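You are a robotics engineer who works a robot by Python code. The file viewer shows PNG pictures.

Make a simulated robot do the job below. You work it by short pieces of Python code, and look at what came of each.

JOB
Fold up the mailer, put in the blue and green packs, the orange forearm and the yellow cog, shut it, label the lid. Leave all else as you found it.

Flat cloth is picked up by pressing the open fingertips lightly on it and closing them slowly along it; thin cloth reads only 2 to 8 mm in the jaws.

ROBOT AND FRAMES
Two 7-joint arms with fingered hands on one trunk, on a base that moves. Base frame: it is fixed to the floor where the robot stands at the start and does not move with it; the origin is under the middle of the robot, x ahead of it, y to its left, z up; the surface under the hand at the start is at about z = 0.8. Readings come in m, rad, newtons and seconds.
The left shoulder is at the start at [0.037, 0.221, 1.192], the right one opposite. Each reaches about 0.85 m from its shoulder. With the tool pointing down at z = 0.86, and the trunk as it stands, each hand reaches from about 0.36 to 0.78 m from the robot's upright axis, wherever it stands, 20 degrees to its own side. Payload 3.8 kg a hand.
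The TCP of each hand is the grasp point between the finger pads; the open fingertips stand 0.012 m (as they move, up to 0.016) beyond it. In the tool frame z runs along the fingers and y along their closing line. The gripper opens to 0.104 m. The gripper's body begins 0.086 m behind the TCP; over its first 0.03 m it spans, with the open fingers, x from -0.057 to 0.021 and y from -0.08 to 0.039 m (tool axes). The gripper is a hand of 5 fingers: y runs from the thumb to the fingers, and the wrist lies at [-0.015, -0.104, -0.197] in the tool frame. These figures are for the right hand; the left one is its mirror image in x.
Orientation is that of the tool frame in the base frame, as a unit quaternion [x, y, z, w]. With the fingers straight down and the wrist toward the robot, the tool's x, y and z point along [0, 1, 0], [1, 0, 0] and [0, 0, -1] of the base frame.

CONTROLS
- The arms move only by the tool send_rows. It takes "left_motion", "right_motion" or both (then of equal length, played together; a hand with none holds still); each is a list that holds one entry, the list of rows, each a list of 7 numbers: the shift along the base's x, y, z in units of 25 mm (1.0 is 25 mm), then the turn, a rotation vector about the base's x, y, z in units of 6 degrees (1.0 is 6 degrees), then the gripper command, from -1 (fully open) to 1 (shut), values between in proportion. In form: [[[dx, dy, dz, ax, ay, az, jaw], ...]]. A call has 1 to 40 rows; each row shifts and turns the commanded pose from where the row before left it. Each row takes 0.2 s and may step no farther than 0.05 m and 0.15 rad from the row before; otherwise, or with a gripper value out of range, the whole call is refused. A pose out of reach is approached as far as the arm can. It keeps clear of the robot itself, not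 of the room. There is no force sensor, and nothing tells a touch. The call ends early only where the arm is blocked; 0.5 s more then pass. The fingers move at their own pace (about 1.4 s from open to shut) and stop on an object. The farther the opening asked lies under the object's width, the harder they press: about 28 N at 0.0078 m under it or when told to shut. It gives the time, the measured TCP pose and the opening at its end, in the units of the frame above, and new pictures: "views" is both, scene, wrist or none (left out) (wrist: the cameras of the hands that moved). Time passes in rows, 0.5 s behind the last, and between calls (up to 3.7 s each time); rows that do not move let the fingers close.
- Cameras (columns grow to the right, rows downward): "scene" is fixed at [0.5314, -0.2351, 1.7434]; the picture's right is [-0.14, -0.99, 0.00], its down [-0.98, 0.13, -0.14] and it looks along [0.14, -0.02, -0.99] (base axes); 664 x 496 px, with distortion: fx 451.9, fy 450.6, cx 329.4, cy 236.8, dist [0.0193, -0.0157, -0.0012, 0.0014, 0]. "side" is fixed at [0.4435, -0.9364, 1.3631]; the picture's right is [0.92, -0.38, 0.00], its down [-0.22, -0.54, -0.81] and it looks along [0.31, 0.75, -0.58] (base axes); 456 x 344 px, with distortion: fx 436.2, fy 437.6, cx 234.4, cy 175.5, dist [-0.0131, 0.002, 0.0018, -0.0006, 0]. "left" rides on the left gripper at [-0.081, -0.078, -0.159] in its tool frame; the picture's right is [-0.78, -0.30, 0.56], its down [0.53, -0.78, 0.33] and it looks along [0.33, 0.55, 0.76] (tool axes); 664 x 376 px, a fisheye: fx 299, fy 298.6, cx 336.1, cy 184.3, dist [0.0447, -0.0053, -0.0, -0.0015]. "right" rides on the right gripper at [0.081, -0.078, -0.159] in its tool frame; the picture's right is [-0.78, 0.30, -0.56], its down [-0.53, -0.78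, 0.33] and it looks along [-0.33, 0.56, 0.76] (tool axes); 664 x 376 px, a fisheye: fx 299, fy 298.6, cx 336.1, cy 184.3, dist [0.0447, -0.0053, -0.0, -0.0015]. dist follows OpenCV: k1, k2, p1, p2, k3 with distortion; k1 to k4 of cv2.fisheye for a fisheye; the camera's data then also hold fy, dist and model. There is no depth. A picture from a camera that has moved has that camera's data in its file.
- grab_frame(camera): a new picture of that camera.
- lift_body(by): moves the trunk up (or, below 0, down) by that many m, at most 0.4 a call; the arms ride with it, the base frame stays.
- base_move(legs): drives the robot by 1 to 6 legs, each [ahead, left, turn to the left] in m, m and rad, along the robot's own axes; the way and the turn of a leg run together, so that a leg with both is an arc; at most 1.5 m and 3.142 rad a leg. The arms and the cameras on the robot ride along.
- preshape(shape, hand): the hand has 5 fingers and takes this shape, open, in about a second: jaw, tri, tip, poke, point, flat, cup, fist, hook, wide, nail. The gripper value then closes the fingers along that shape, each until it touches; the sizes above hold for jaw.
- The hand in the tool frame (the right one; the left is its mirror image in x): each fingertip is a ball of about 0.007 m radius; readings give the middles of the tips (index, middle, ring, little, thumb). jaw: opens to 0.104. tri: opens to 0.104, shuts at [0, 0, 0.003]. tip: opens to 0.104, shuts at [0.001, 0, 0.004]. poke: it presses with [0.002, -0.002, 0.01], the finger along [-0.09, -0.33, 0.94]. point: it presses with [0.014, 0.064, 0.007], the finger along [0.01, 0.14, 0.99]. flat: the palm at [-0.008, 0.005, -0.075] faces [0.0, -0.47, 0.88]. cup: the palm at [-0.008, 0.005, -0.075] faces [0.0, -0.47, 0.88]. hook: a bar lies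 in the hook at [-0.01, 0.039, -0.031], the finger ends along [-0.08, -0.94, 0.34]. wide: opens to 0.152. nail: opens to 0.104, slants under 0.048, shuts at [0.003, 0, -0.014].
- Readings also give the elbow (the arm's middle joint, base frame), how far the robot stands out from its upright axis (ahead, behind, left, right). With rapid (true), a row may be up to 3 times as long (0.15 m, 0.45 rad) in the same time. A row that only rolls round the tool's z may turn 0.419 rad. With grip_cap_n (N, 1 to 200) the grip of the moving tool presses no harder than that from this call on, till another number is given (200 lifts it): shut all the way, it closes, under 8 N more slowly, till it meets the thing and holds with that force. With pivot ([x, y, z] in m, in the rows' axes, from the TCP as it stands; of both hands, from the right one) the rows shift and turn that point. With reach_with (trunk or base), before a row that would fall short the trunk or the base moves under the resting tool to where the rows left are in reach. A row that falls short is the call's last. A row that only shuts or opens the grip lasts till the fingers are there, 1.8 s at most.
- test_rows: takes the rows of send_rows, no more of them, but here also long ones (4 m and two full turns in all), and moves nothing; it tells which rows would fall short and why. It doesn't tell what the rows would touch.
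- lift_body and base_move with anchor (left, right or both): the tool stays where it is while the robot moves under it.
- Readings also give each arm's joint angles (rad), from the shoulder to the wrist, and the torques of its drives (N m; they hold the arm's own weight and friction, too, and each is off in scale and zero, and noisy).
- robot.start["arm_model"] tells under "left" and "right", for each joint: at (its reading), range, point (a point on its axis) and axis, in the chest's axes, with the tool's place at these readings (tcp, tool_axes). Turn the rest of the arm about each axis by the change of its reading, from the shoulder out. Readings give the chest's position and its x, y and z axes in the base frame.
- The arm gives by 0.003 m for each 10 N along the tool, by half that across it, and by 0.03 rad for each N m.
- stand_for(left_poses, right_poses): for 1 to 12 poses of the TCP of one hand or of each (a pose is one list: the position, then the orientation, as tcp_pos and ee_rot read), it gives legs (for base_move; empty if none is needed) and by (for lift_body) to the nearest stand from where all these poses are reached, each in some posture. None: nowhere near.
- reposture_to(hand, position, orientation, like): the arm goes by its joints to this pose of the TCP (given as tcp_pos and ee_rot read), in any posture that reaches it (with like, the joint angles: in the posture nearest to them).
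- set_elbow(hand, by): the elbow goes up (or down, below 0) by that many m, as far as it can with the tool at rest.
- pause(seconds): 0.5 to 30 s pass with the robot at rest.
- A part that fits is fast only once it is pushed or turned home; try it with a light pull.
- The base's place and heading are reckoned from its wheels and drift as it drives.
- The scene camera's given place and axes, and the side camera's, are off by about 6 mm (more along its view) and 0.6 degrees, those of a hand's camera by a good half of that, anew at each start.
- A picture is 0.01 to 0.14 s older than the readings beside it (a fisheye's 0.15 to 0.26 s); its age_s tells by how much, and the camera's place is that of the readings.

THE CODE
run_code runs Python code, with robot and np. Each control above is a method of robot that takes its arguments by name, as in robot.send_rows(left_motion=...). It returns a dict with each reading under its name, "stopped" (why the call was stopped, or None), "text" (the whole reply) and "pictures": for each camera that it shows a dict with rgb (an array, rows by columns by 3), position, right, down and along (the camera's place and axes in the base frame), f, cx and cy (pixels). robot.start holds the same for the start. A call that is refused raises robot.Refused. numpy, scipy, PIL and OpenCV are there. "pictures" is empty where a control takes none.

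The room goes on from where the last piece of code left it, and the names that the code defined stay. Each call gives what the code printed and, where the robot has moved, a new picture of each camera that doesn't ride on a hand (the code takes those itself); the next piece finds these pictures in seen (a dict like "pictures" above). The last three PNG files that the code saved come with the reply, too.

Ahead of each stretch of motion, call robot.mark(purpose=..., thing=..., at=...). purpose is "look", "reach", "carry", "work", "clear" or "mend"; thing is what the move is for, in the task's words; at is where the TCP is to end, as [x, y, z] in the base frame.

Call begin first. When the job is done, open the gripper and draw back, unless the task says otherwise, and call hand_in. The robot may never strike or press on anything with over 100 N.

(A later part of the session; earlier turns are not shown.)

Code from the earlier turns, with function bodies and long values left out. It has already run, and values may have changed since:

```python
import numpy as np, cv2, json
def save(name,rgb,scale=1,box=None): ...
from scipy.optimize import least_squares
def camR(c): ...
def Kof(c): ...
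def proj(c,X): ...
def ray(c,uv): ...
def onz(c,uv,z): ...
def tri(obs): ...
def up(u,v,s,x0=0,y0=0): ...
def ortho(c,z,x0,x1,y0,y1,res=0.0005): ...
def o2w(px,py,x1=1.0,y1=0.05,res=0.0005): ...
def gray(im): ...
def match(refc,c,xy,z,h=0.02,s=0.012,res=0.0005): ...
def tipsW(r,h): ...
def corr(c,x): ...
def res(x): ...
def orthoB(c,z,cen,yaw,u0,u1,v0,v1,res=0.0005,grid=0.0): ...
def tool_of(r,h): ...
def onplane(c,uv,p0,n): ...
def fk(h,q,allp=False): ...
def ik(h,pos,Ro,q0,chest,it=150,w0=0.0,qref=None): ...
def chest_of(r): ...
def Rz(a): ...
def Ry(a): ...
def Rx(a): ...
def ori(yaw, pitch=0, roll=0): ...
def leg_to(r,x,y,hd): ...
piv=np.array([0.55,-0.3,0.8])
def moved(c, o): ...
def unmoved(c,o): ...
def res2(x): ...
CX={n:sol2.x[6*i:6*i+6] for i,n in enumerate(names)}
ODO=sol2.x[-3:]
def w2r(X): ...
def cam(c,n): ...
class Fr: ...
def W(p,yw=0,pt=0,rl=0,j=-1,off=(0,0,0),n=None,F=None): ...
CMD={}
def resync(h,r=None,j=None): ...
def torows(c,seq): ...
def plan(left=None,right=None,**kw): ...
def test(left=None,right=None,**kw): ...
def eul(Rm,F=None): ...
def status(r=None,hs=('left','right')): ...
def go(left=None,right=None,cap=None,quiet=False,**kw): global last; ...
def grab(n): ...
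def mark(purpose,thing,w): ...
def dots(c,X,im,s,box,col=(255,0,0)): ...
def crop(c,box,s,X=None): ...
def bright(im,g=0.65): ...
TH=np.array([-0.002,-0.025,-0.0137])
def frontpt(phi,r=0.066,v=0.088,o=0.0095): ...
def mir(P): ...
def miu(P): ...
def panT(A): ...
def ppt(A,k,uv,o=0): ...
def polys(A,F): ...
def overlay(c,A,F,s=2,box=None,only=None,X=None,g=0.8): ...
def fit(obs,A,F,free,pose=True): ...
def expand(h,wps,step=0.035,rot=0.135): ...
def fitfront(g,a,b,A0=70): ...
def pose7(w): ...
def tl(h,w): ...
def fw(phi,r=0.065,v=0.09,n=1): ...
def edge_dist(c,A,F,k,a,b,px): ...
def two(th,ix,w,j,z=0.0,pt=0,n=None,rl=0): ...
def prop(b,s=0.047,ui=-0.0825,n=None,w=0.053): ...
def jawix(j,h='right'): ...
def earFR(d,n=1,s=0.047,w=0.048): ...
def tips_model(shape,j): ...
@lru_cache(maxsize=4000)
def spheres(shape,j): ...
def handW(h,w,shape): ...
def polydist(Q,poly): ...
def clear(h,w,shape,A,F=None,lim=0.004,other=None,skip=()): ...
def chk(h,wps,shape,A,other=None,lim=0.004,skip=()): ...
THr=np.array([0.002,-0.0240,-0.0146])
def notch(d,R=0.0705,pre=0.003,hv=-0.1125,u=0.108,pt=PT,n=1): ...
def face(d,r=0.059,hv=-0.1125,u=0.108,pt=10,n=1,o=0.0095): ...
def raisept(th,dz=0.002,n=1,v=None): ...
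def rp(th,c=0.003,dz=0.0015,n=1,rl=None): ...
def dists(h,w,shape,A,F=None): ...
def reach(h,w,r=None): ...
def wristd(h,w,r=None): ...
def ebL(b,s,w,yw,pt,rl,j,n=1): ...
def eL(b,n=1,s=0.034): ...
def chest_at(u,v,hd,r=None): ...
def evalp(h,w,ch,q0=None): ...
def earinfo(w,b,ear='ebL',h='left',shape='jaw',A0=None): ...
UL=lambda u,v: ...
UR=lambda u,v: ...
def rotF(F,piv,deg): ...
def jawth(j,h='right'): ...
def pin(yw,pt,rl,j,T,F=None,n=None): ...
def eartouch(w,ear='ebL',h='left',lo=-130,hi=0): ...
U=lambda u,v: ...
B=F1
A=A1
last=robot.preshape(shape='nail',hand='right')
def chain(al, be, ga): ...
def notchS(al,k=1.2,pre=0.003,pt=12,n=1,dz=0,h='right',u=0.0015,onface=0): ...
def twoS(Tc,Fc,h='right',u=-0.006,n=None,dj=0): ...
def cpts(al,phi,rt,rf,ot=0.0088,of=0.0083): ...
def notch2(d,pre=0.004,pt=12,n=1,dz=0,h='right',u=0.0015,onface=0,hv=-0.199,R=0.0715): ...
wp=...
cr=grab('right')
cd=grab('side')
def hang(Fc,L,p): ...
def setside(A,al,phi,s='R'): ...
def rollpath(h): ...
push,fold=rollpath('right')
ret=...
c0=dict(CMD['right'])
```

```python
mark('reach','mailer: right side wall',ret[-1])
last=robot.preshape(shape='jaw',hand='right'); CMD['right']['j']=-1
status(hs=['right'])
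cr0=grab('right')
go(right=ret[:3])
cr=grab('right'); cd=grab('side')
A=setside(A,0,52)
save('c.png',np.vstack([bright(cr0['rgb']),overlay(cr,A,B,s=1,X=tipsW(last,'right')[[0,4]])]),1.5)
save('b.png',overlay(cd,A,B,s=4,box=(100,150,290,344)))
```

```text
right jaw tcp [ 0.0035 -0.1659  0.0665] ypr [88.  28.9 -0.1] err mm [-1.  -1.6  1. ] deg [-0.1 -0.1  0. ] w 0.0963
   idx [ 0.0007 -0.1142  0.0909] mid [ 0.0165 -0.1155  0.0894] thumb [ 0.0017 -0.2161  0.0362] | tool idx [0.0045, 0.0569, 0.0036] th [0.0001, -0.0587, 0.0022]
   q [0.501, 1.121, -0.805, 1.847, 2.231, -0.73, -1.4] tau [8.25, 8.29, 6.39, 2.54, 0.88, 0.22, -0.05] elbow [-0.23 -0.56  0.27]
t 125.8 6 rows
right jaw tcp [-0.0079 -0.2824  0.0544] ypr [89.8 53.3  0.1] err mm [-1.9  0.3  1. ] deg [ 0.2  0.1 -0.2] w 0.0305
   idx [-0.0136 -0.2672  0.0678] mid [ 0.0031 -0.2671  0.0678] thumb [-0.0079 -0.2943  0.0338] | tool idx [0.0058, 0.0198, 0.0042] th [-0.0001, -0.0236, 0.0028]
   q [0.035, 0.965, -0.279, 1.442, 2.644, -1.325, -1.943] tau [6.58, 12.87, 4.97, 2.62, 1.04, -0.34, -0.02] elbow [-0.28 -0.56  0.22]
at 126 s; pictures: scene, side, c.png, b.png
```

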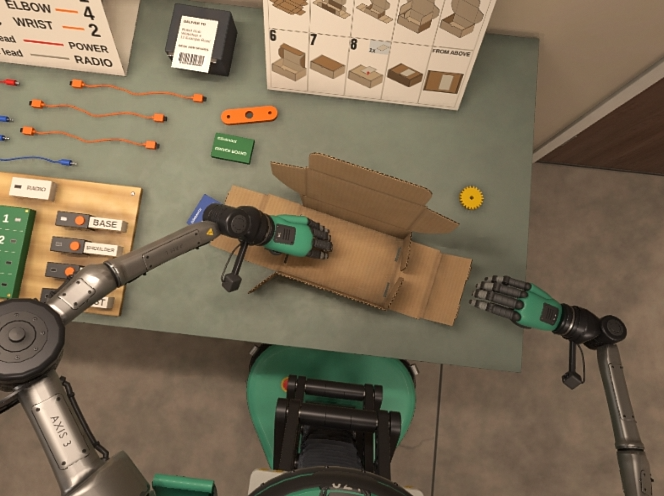

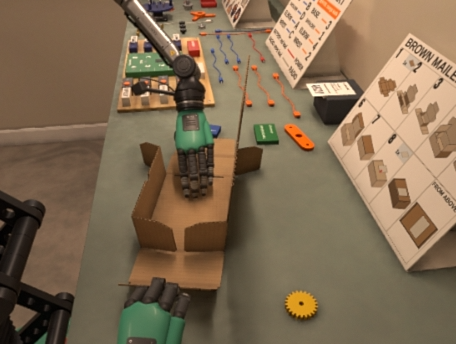

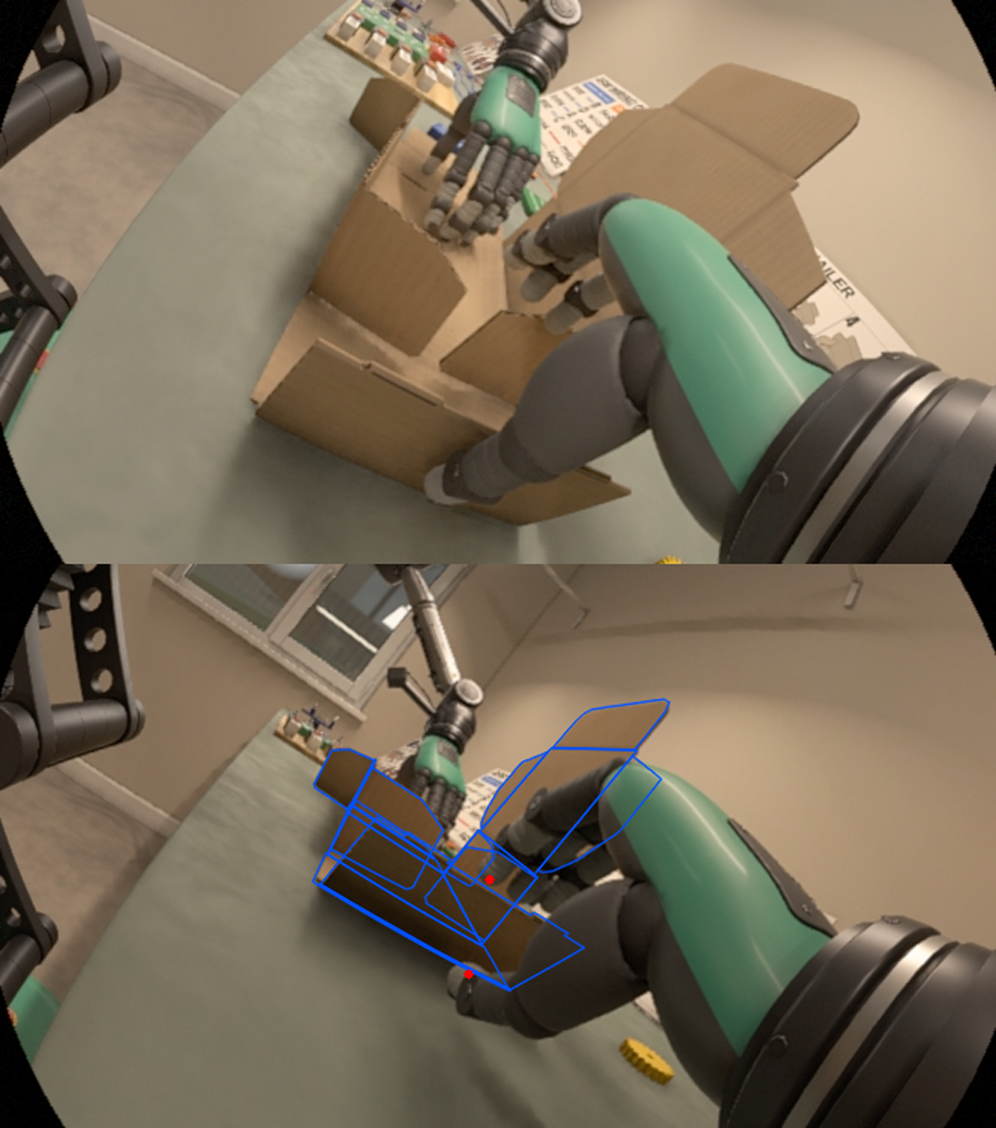

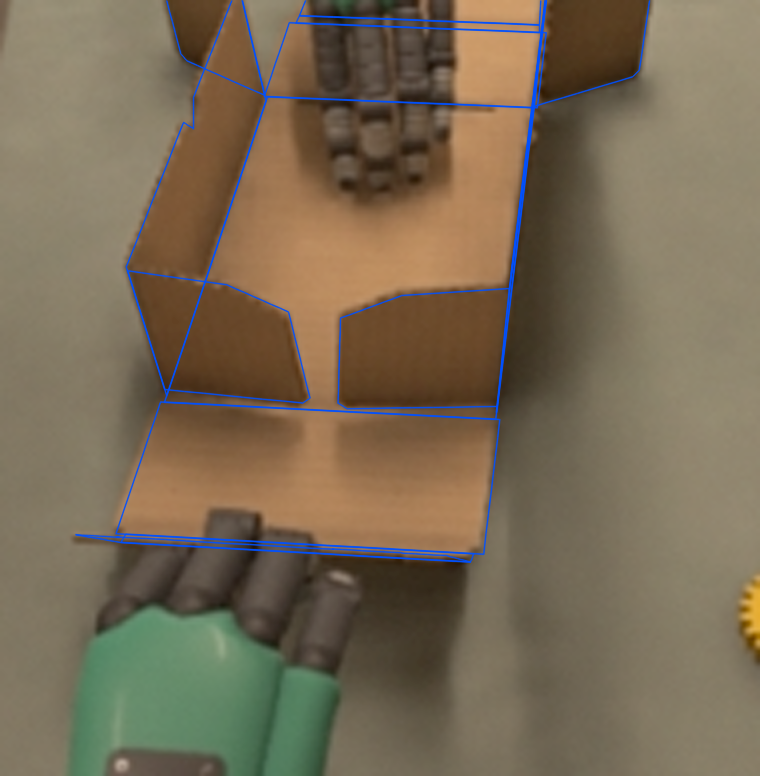

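```python
wp=[ret[3]]+[dict(w,n=1) for _,_,w in push]
mark('work','mailer: right side wall',wp[-1])
go(right=wp); status(hs=['left'])
cr=grab('right'); cd=grab('side'); cl=grab('left'); cs=grab('scene')
A=setside(A,89,157); A.update(efR=89,ebR=89)
save('c.png',np.vstack([overlay(cr,A,B,s=1.5,X=tipsW(last,'right')[[0,4]]),overlay(cl,A,B,s=1.5)]))
save('b.png',overlay(cd,A,B,s=4,box=(100,150,290,344)))
save('a.png',overlay(cs,A,B,s=4,box=(300,180,520,360)))
```

```text
t 128.8 11 rows
right jaw tcp [-0.0069 -0.0995  0.0885] ypr [89.9 42.   0.2] err mm [-0.9 -0.2  1.1] deg [-0.2  0.2 -0.1] w 0.0677
   idx [-0.0124 -0.0675  0.1112] mid [ 0.0043 -0.067   0.112 ] thumb [-0.0071 -0.1307  0.0564] | tool idx [0.0057, 0.039, 0.0045] th [0.0, -0.0447, 0.003]
   q [0.283, 0.794, -0.499, 1.812, 2.098, -0.859, -1.398] tau [8.46, 7.12, 5.29, 3.96, 0.99, 0.3, -0.05] elbow [-0.25 -0.51  0.19]
left jaw tcp [-0.0194  0.0941  0.0137] ypr [-78.4   1.2   0.3] err mm [ 2.6 -0.9  8.7] deg [-1.4 -0.6 -0.4] w 0.0938
   idx [-0.013   0.0348  0.0123] mid [0.0036 0.0369 0.0123] thumb [-0.032   0.1497  0.0105] | tool idx [-0.0056, 0.0594, 0.0027] th [-0.0012, -0.057, 0.002]
   q [1.754, 0.777, -2.239, 1.625, -0.7, 0.614, 1.765] tau [6.45, -0.39, 0.3, -2.1, -1.0, -0.63, -0.04] elbow [-0.27  0.33  0.39]
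at 129 s; pictures: scene, side, c.png, b.png, a.png
```

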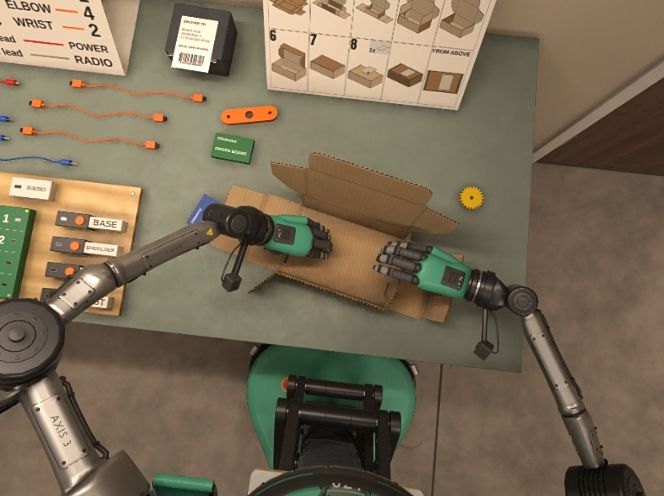

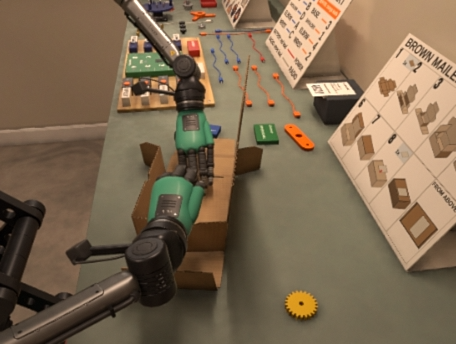

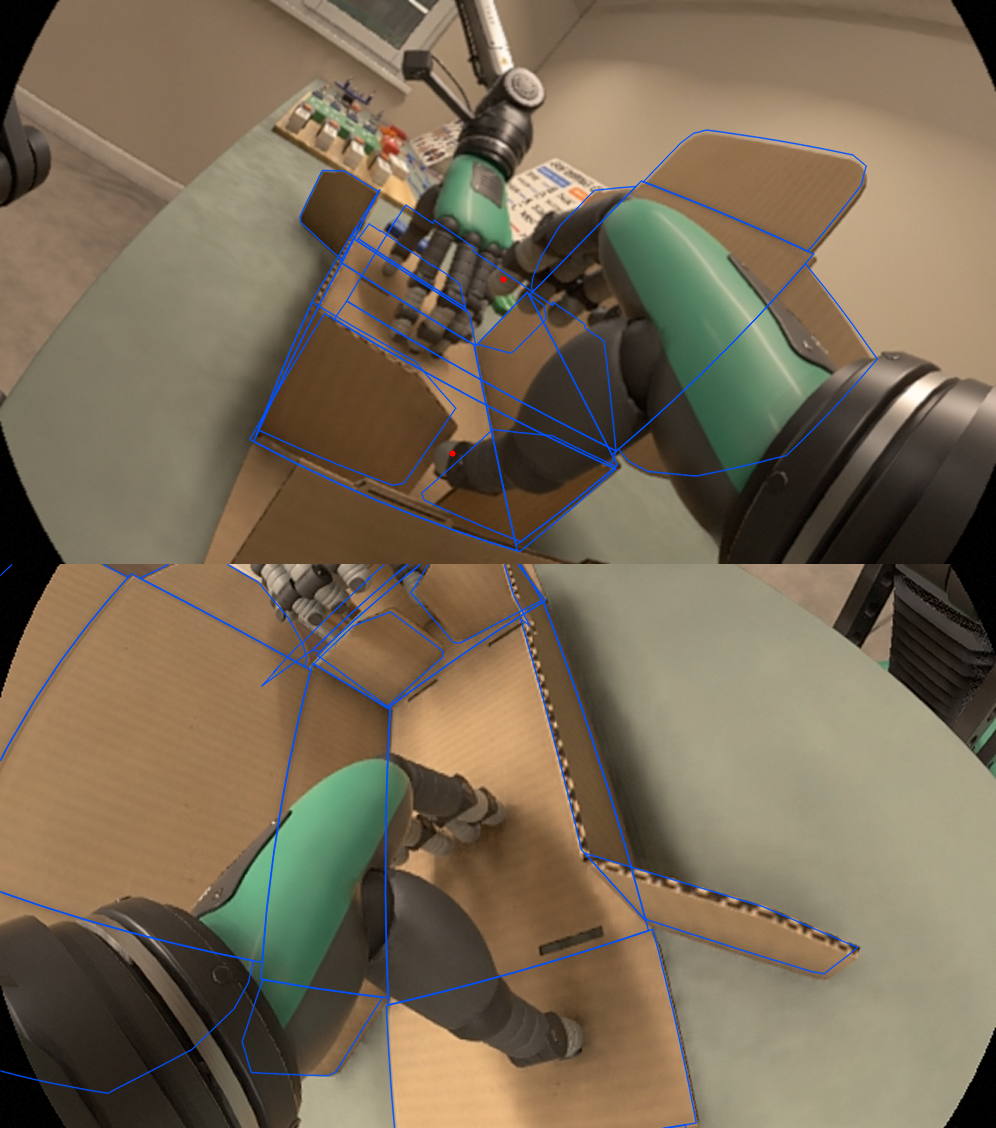

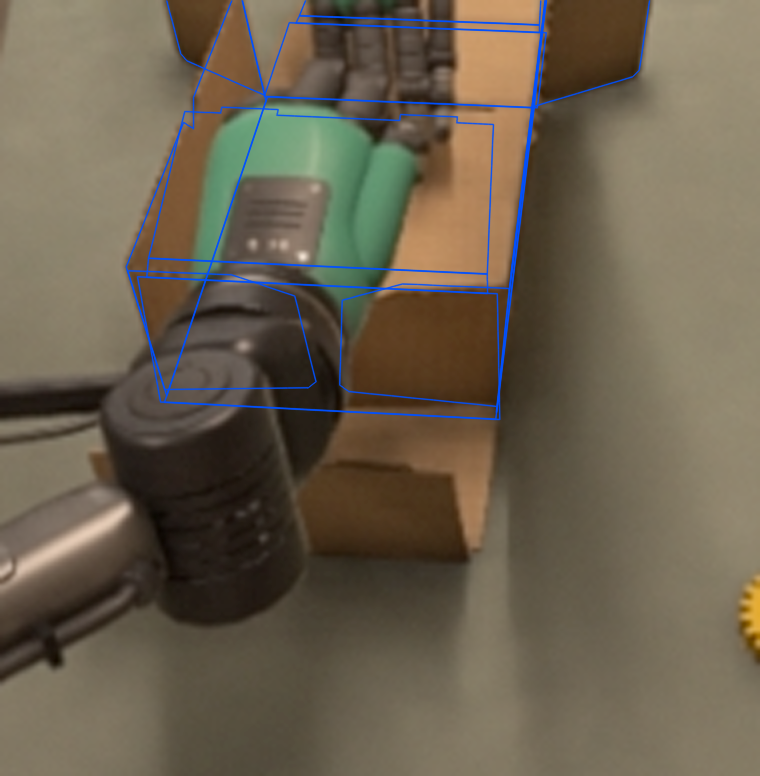

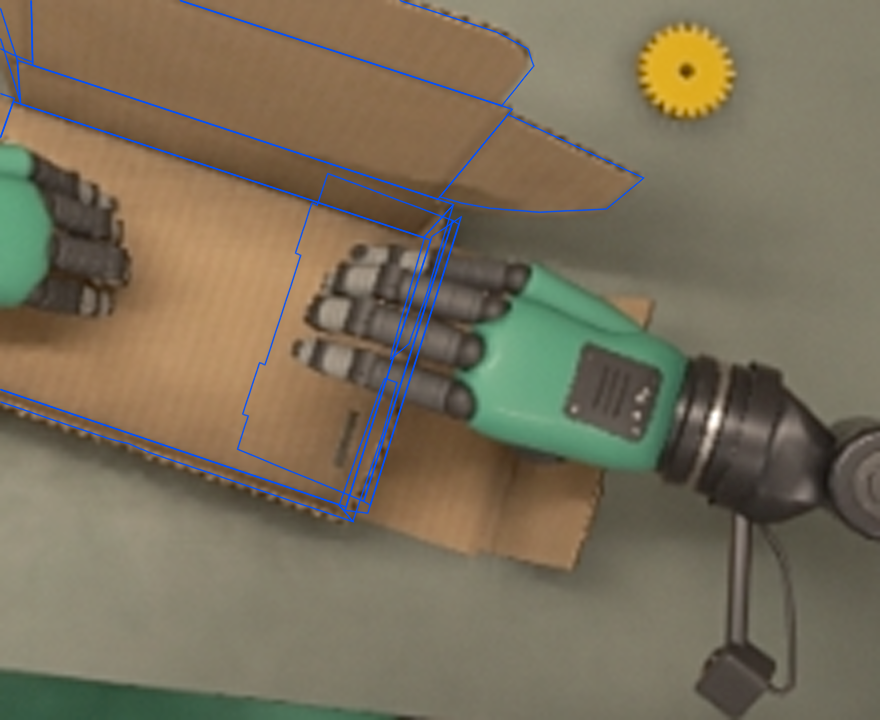

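```python
obs=[(cs,'iR',(-0.068,-0.2705),up(573,570,4,300,180)),(cs,'iR',(0.068,-0.2705),up(652,300,4,300,180)),(cs,'oR',(-0.0755,-0.191),up(474,553,4,300,180)),
(cd,'iR',(0.068,-0.2705),up(453,475,4,100,150)),(cd,'iR',(-0.068,-0.2705),up(92,453,4,100,150)),(cd,'oR',(0.0755,-0.191),up(482,548,4,100,150)),(cr,'iR',(-0.068,-0.2705),up(279,468,1.5,0,0))]
A=setside(A,0,78); A.update(efR=80,ebR=80)
A1,_=fit(obs,A,B,['oR','sR','iR'],pose=False)
nm,D=dists('right',CMD['right'],'jaw',A1); print(nm[D['iR'].argmin()],D['iR'].min(), ppt(A1,'iR',(0,-0.2705)))
# re-estimate odometry offset of the fixed cameras against the hand-camera box frame
raw_s=corr(robot.grab_frame(camera='scene')['pictures']['scene'],CX['scene']); raw_d=corr(robot.grab_frame(camera='side')['pictures']['side'],CX['side'])
print(ODO,piv)
save('a.png',crop(cs,(190,150,490,350),4))
```

```text
cen [ 0.6205 -0.2759] yaw -26.26 {'oR': np.float64(1.7), 'sR': np.float64(51.6), 'iR': np.float64(34.1)} res [ -8.7  -4.1  -8.   -4.4   2.4   1.    1.1 -11.9   1.9 -11.1   0.3   0.5  10.   11.8]
thB 0.02695742489079134 [ 0.     -0.1989  0.0813]
[ 0.0001 -0.0056 -0.0038] [ 0.55 -0.3   0.8 ]
at 131 s; pictures: a.png
```

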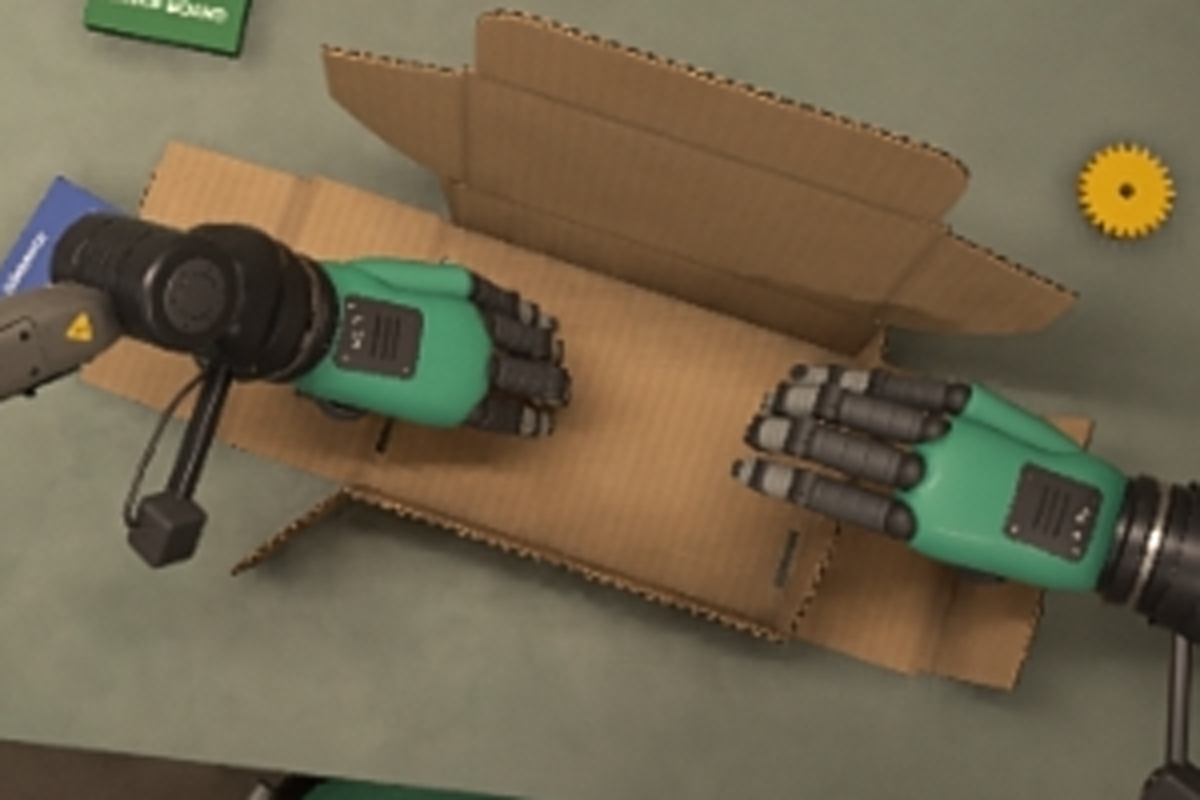

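```python
U=lambda u,v:up(u,v,4,190,150)
ob=[('iL',(0.068,0.2705),U(172,141)),('iL',(-0.068,0.2705),U(80,378)),('oL',(-0.0755,0.191),U(232,443)),('base',(-0.039,-0.109),U(786,559)),('oR',(-0.0755,-0.191),U(914,675)),('efL',(-0.131,0.182),U(233,573)),('front',(-0.149,-0.1125),U(782,638)),('front',(-0.149,0.1125),U(350,491))]
def fo(o): 
    c=unmoved(raw_s,o); return np.concatenate([proj(c,B.w(ppt(A,k,uv)))[0]-np.array(px) for k,uv,px in ob])
s=least_squares(fo,ODO,x_scale=[.001,.001,.01]); print(s.x,fo(s.x).round(1)); ODO=s.x
cs=grab('scene'); cd=grab('side'); cr=grab('right')
obs=[(cs,'iR',(-0.068,-0.2705),U(1012,689)),(cs,'iR',(0.068,-0.2705),U(1094,421)),(cs,'oR',(-0.0755,-0.191),U(914,675)),
(cd,'iR',(0.068,-0.2705),up(453,475,4,100,150)),(cd,'iR',(-0.068,-0.2705),up(92,453,4,100,150)),(cd,'oR',(0.0755,-0.191),up(482,548,4,100,150))]
A1,_=fit(obs,A,B,['oR','sR','iR'],pose=False)
nm,D=dists('right',CMD['right'],'jaw',A1); print(nm[D['iR'].argmin()],D['iR'].min(), ppt(A1,'iR',(0,-0.2705)))
save('c.png',overlay(cr,A1,B,s=1.5)); save('b.png',overlay(cd,A1,B,s=4,box=(100,150,290,344)))
```

```text
[ 0.0005 -0.0037 -0.0022] [ 0.3 -0.   0.9  0.3 -2.8 -0.6  0.5 -0.4  1.2  0.3 -0.  -0.3  1.7  0.7 -1.9 -0.2]
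cen [ 0.6205 -0.2759] yaw -26.26 {'oR': np.float64(0.2), 'sR': np.float64(69.1), 'iR': np.float64(-0.0)} res [ 0.1 -0.7 -0.3 -1.2  1.3  0.3 -0.3 -0.2 -1.1  0.5  0.2  0.3]
wrist 0.044376336170247985 [ 0.     -0.2192  0.0758]
at 133 s; pictures: c.png, b.png
```

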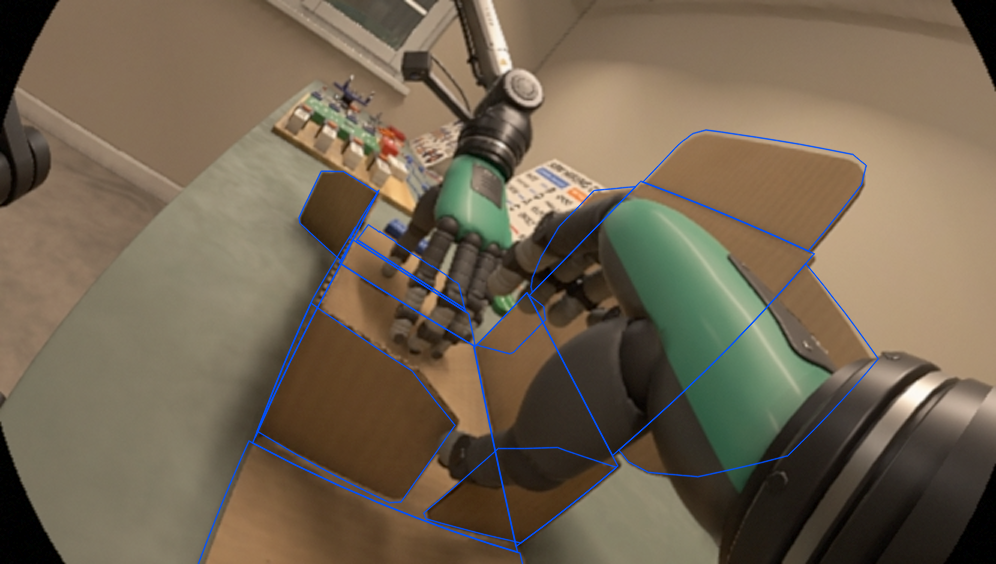

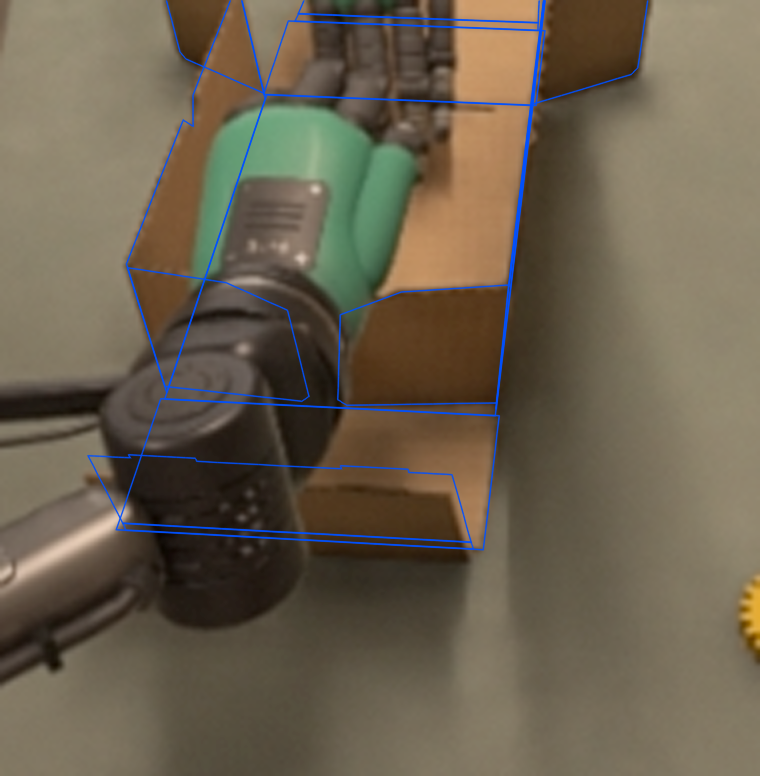

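```python
cd=grab('side'); cs=grab('scene')
obs=[(cd,'iR',(0.068,-0.2705),up(450,492,4,100,150)),(cd,'iR',(-0.068,-0.2705),up(85,477,4,100,150))]
def f(x): 
    A2=setside(A,0,x[0]); return np.concatenate([proj(c,B.w(ppt(A2,k,uv)))[0]-np.array(px) for c,k,uv,px in obs])
s=least_squares(f,[65.]); print(s.x,f(s.x)); A=setside(A,0,s.x[0])
save('b.png',overlay(cd,A,B,s=4,box=(100,150,290,344))); save('a.png',overlay(cs,A,B,s=4,box=(300,180,520,360)))
def grip(al,phi,j,pt=None,rf=0.052,h='right',n=None,u=-0.004):
    b=(phi-al)/2; _,p2,e,d=chain(al,b,b); c=p2+rf*d; s=1 if h=='right' else -1
    return W((u,s*c[0],c[1]),90*s,90-phi if pt is None else pt,j=j,off=(0,0,0.004),n=n)
ph=s.x[0]
wp=[twoS((-0.175,0.085),(-0.12,0.125),n=2),twoS((-0.245,0.083),(-0.195,0.108),n=2),grip(0,ph,0.35,rf=0.053,n=2)]
chk('right',wp,'jaw',A,lim=0.008)
pull=[(5,70),(14,78),(24,86),(34,93),(44,99),(54,105),(64,111),(73,117),(81,122),(88,127)]
for al,phi in pull:
    w_=grip(al,phi,1); print(al,phi,B.b(w_['p']).round(3),clear('right',w_,'jaw',setside(A,al,phi),other=(CMD['left'],'jaw'),lim=0.006),round(wristd('right',w_),2))
test(right=wp+[grip(a,p_,1) for a,p_ in pull]); None
```

```text
[67.4206] [ 0.0462  0.5293 -0.0609 -0.5466]
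5 70 [-0.004 -0.216  0.065] ['iR:thT -1'] 0.41
14 78 [-0.004 -0.206  0.08 ] ['iR:thT -1'] 0.4
24 86 [-0.004 -0.193  0.094] ['iR:thT -1'] 0.38
34 93 [-0.004 -0.179  0.106] ['iR:idxT -1'] 0.38
44 99 [-0.004 -0.164  0.116] ['iR:midT -1'] 0.39
54 105 [-0.004 -0.147  0.123] ['iR:midT -1'] 0.39
64 111 [-0.004 -0.129  0.128] ['iR:midT -1'] 0.41
73 117 [-0.004 -0.112  0.13 ] ['iR:midT -1'] 0.43
81 122 [-0.004 -0.097  0.13 ] ['iR:idxT -1'] 0.45
88 127 [-0.004 -0.083  0.128] ['iR:idxT -1'] 0.47
18 rows: every row is in reach
right fingertips at the last pose, as now bent (base frame): [[0.587, -0.32, 0.901], [0.603, -0.327, 0.9], [0.618, -0.332, 0.904], [0.635, -0.332, 0.913], [0.564, -0.38, 0.95]]
at 136 s; pictures: scene, side, b.png, a.png
```

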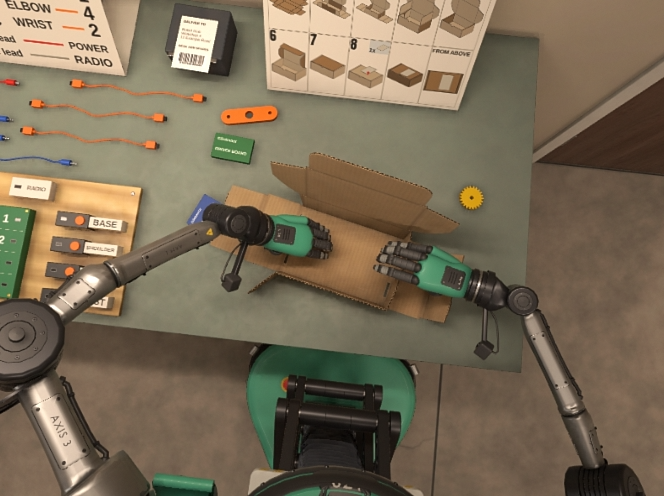

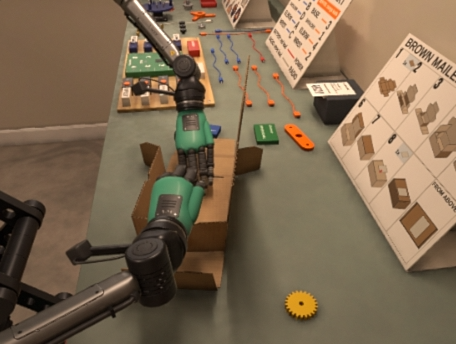

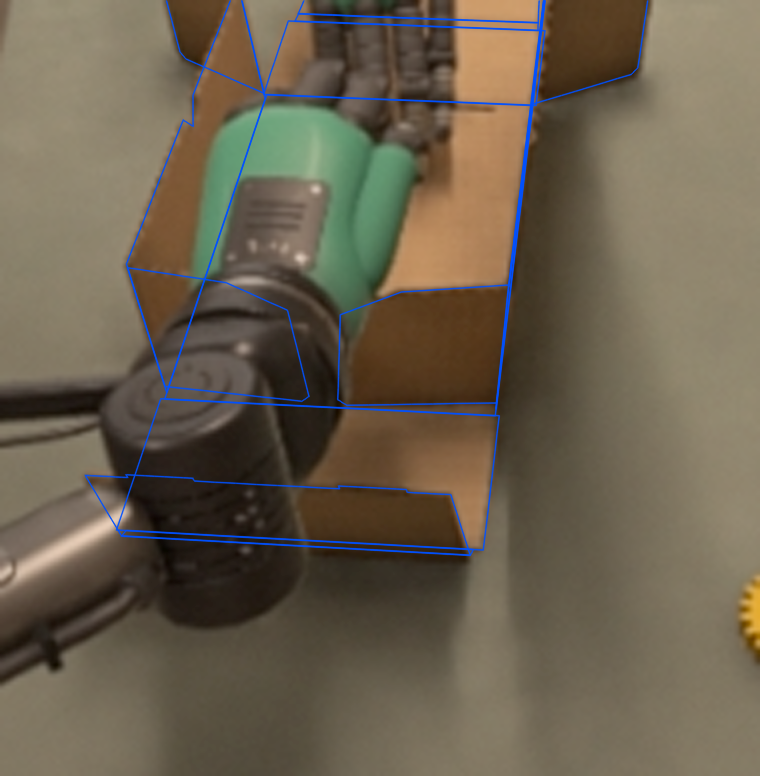

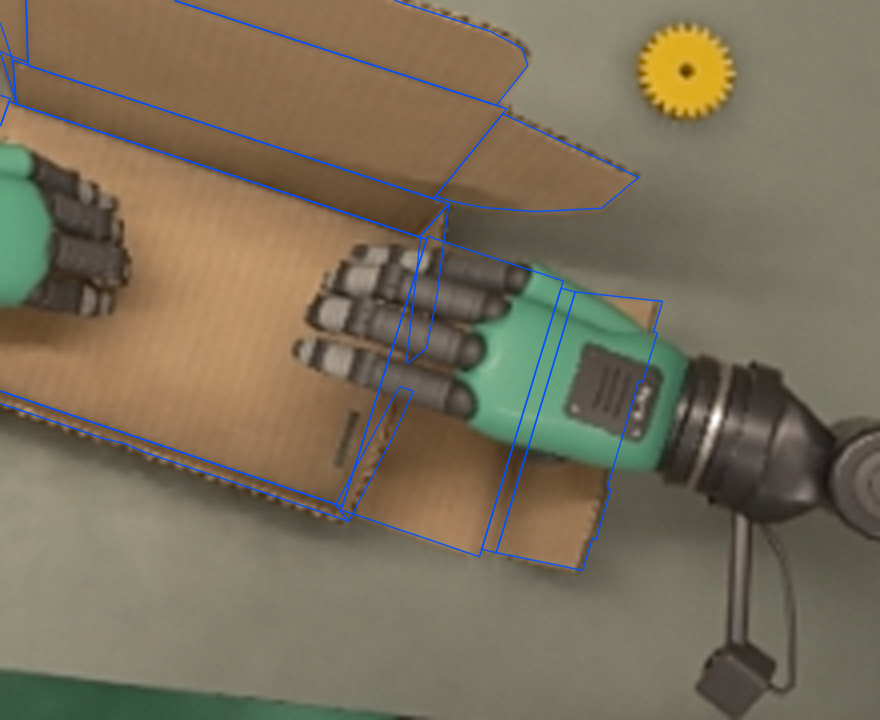

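```python
g0=grip(0,67,1,rf=0.052,n=1)
mark('mend','mailer: right side wall',g0)
pull=[(4,69),(12,74),(22,80),(32,86),(42,92),(52,97),(62,102),(71,107),(80,112),(87,116)]
go(right=wp[:2]+[grip(0,67,0.45,rf=0.053,n=2),g0],cap=9)
mark('work','mailer: right side wall',grip(87,116,1))
go(right=[grip(a,p_,1,n=1) for a,p_ in pull])
cr=grab('right'); cd=grab('side'); cl=grab('left'); cs=grab('scene')
A=setside(A,87,116); A.update(efR=88,ebR=88)
save('c.png',np.vstack([overlay(cr,A,B,s=1.5,X=tipsW(last,'right')[[0,4]]),overlay(cl,A,B,s=1.5)]))
save('b.png',overlay(cd,A,B,s=4,box=(100,120,290,314)))
save('a.png',overlay(cs,A,B,s=4,box=(300,180,520,360)))
```

```text
t 138.1 7 rows
right jaw tcp [-0.0038 -0.22    0.0572] ypr [89.6 23.   0.1] err mm [ 0.2 -0.4 -0. ] deg [-0.   0.1 -0.4] w 0.021
   idx [-0.0096 -0.2055  0.0593] mid [ 0.0068 -0.2034  0.0592] thumb [-0.0047 -0.2375  0.0466] | tool idx [0.0059, 0.0141, 0.0037] th [0.0007, -0.0203, 0.0029]
   q [0.215, 1.1, -0.435, 1.85, 2.049, -0.941, -1.325] tau [7.32, 11.98, 6.01, 2.84, 0.82, 0.36, -0.01] elbow [-0.26 -0.57  0.25]
t 140.6 10 rows
right jaw tcp [-0.0031 -0.0963  0.1339] ypr [ 90.  -26.4   0. ] err mm [ 0.9 -2.   0.1] deg [-0.4  0.   0. ] w 0.0
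   idx [-0.0094 -0.0973  0.1299] mid [ 0.0083 -0.0959  0.1305] thumb [-0.0032 -0.1089  0.1362] | tool idx [0.0063, 0.0009, 0.004] th [0.0001, -0.0123, 0.0035]
   q [1.107, 0.503, -1.028, 1.792, 1.185, -1.714, -0.267] tau [13.85, -0.88, 6.2, 2.65, 0.35, 0.42, 0.08] elbow [-0.1  -0.4   0.27]
at 141 s; pictures: scene, side, c.png, b.png, a.png
```

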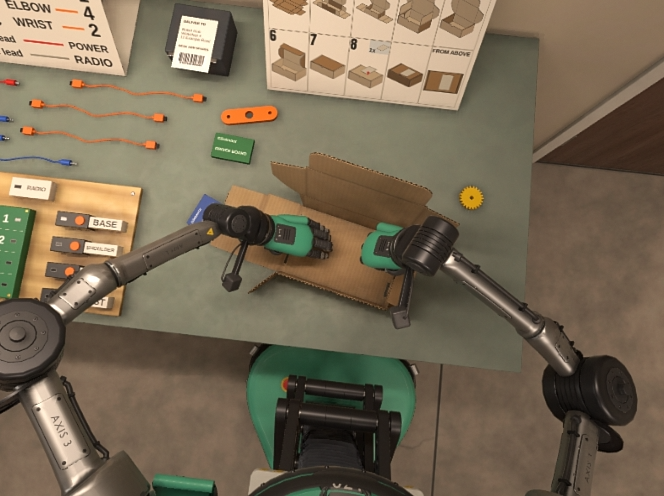

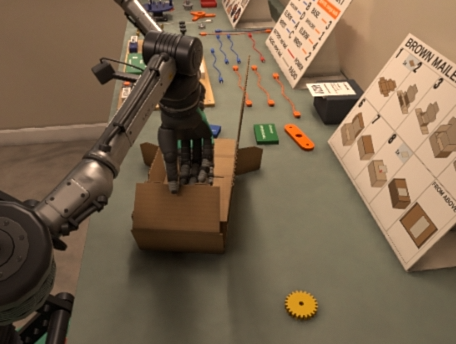

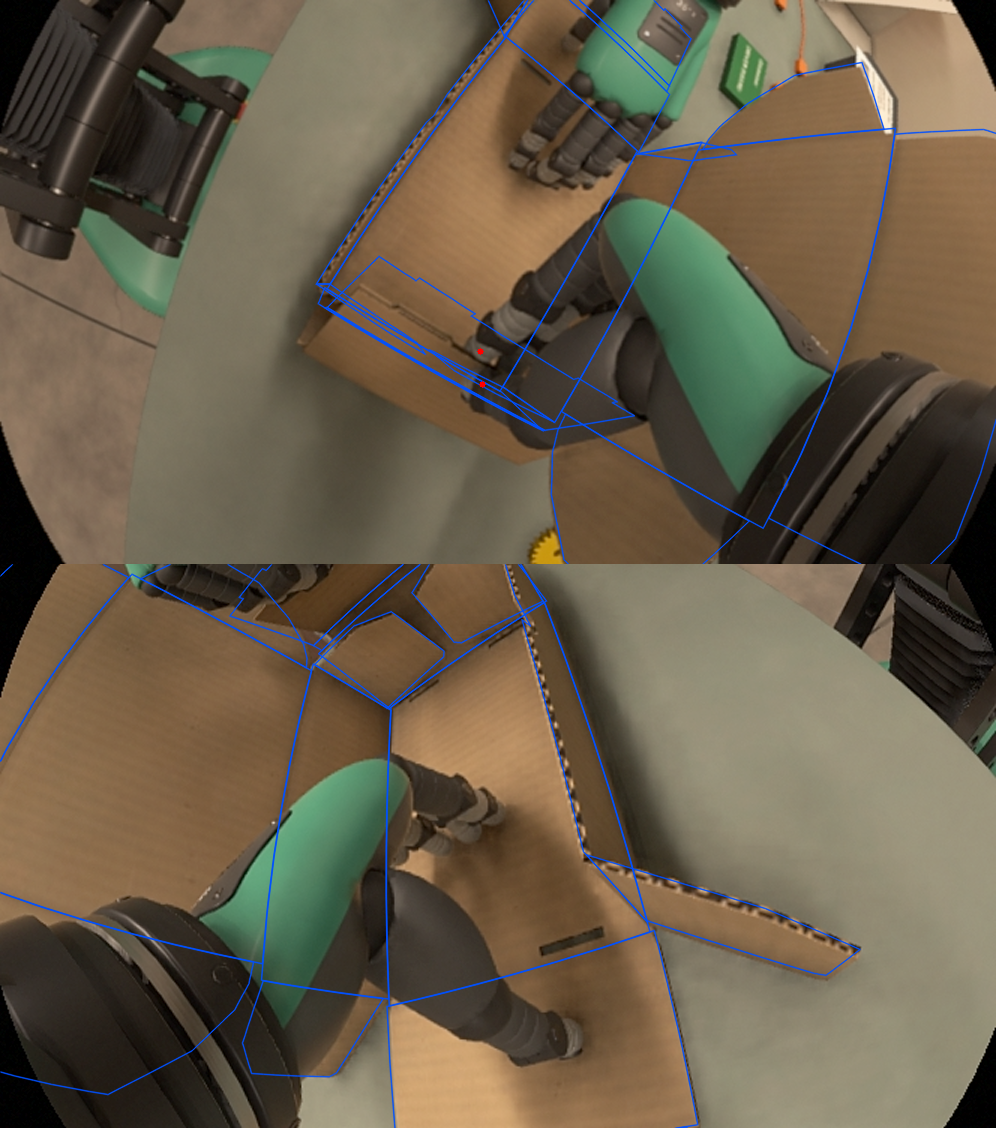

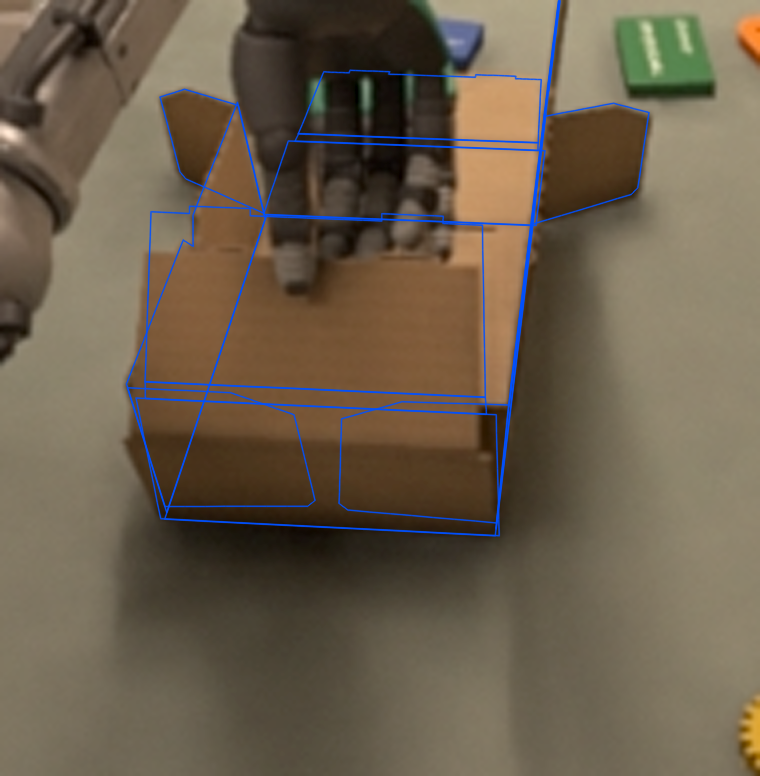

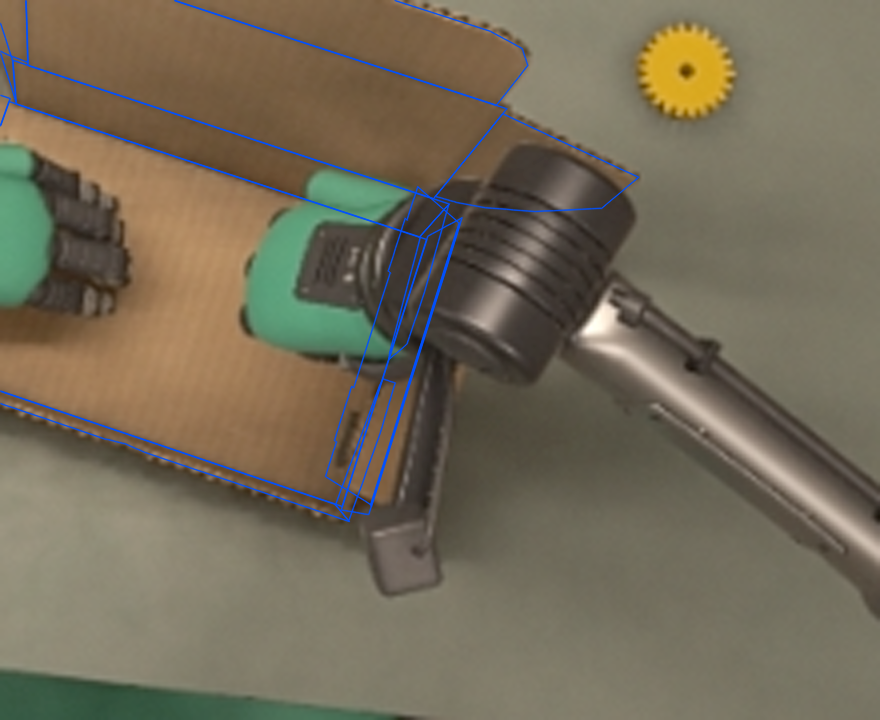

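```python
obs=[(cd,'iR',(0.068,-0.2705),up(477,266,4,100,120)),(cd,'iR',(-0.068,-0.2705),up(146,252,4,100,120)),(cd,'oR',(0.0755,-0.191),up(492,455,4,100,120)),(cd,'oR',(-0.0755,-0.191),up(124,440,4,100,120)),
 (cr,'oR',(-0.0755,-0.191),up(299,345,1.5,0,0)),(cr,'iR',(-0.068,-0.2705),up(357,282,1.5,0,0))]
A1,_=fit(obs,A,B,['oR','sR','iR'],pose=False); print(ppt(A1,'iR',(0,-0.2705)))
def thS(Tc,pt,j=-1,h='right',u=-0.006,n=None):
    s=1 if h=='right' else -1
    return W((u,s*Tc[0],Tc[1]),90*s,pt,j=j,off=jawth(j),n=n)
more=[W((-0.004,-0.074,0.131),90,-27,j=1,off=(0,0,0.004),n=2)]
swing=[thS((-0.112,0.135),-20,0.3,n=1),thS((-0.155,0.122),-6,-0.3,n=2),thS((-0.19,0.09),12,-0.9,n=3),thS((-0.2,0.055),32,-1,n=3),thS((-0.19,0.03),50,-1,n=3)]
raise_=[(al,thS(cpts(al,al+65,rt,0.05)[0],pt,-1,n=1)) for al,rt,pt in [(42,.014,53),(54,.015,54),(66,.016,54),(76,.017,53),(84,.018,52),(90,.018,51)]]
for i,s in enumerate(expand('right',more+swing)):
    print(i,B.b(s['p']).round(3),clear('right',s,'jaw',setside(A,42,105),other=(CMD['left'],'jaw'),lim=0.004))
for al,w_ in raise_: print(al,clear('right',w_,'jaw',setside(A,al,al+62),other=(CMD['left'],'jaw'),lim=0.012))
test(right=more+swing+[w for _,w in raise_]); None
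```

```text
cen [ 0.6205 -0.2759] yaw -26.26 {'oR': np.float64(68.7), 'sR': np.float64(28.6), 'iR': np.float64(29.6)} res [ 0.7  0.1  0.2  0.2 -0.3  1.8 -0.3  1.1 -2.4 -3.2  0.9  0.6]
[ 0.     -0.0995  0.1357]
0 [-0.004 -0.083  0.134] []
1 [-0.004 -0.072  0.135] []
2 [-0.006 -0.087  0.129] []
3 [-0.006 -0.1    0.125] []
4 [-0.006 -0.113  0.121] ['iR:thT -7']
5 [-0.006 -0.12   0.115] ['iR:thT -3']
6 [-0.006 -0.127  0.11 ] []
7 [-0.006 -0.135  0.105] []
8 [-0.006 -0.14   0.1  ] []
9 [-0.006 -0.145  0.095] []
10 [-0.006 -0.151  0.089] []
11 [-0.006 -0.152  0.086] []
12 [-0.006 -0.153  0.082] []
13 [-0.006 -0.154  0.078] ['iR:idxP -2']
42 ['oR:thT -3', 'sR:thT -3', 'iR:thT -1']
54 ['oR:thT -1', 'sR:thT -0', 'iR:thP 4']
66 ['oR:thT -0', 'sR:thT 3', 'iR:thT 9']
76 ['oR:thT -0', 'sR:thT 6', 'iR:thT 12']
84 ['efR:thT 8', 'oR:thT -0', 'sR:thT 7']
90 ['efR:thT 2', 'ebR:thT 9', 'oR:thT 0', 'sR:thT 8']
20 rows: every row is in reach
right fingertips at the last pose, as now bent (base frame): [[0.57, -0.35, 0.904], [0.586, -0.356, 0.905], [0.6, -0.366, 0.907], [0.61, -0.381, 0.914], [0.572, -0.36, 0.893]]
at 143 s; pictures: scene, side
```

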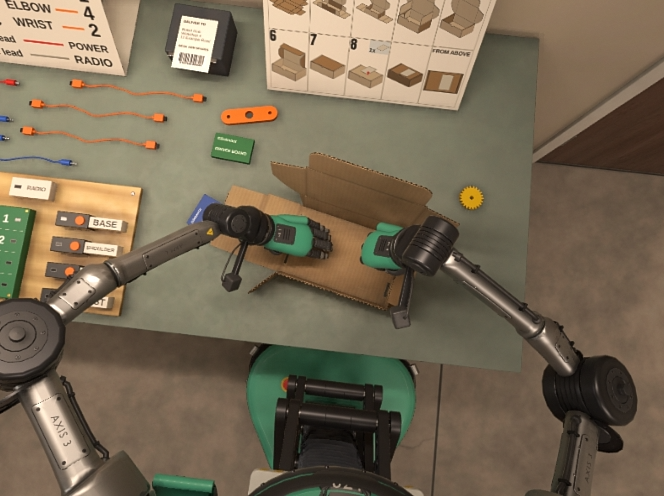

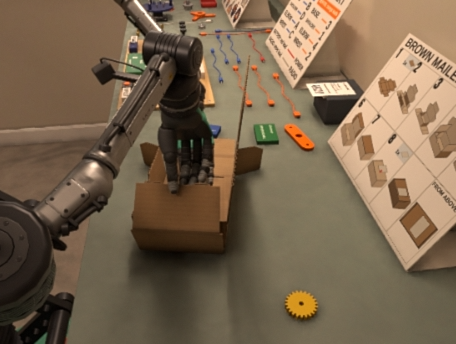

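```python
swing=[thS((-0.108,0.137),-20,0.3,n=1),thS((-0.155,0.125),-6,-0.3,n=2),thS((-0.19,0.09),12,-0.9,n=3),thS((-0.199,0.055),32,-1,n=3),thS((-0.184,0.03),50,-1,n=3)]
wp=more+swing+[w for _,w in raise_[:2]]
mark('work','mailer: right side wall',wp[-1])
go(right=wp,cap=9)
cr=grab('right'); cd=grab('side'); cl=grab('left'); cs=grab('scene')
A=setside(A,54,116); A.update(efR=80,ebR=80)
save('c.png',np.vstack([overlay(cr,A,B,s=1.5,X=tipsW(last,'right')[[0,4]]),overlay(cl,A,B,s=1.5)]))
save('b.png',overlay(cd,A,B,s=4,box=(100,120,290,314)))
save('a.png',overlay(cs,A,B,s=4,box=(300,180,520,360)))
```

```text
t 146.7 16 rows
right jaw tcp [-0.0067 -0.1269  0.0947] ypr [90.1 53.9 -0.1] err mm [-0.7 -0.9  0.6] deg [-0.1 -0.1  0.1] w 0.1019
   idx [-0.0128 -0.0906  0.1403] mid [ 0.0047 -0.0894  0.1397] thumb [-0.0062 -0.1606  0.0443] | tool idx [0.0059, 0.0583, 0.0025] th [-0.0003, -0.0606, 0.0025]
   q [0.134, 0.698, -0.309, 1.717, 2.29, -1.033, -1.632] tau [7.46, 6.57, 4.38, 4.39, 1.08, 0.06, 0.01] elbow [-0.28 -0.5   0.16]
at 147 s; pictures: scene, side, c.png, b.png, a.png
```

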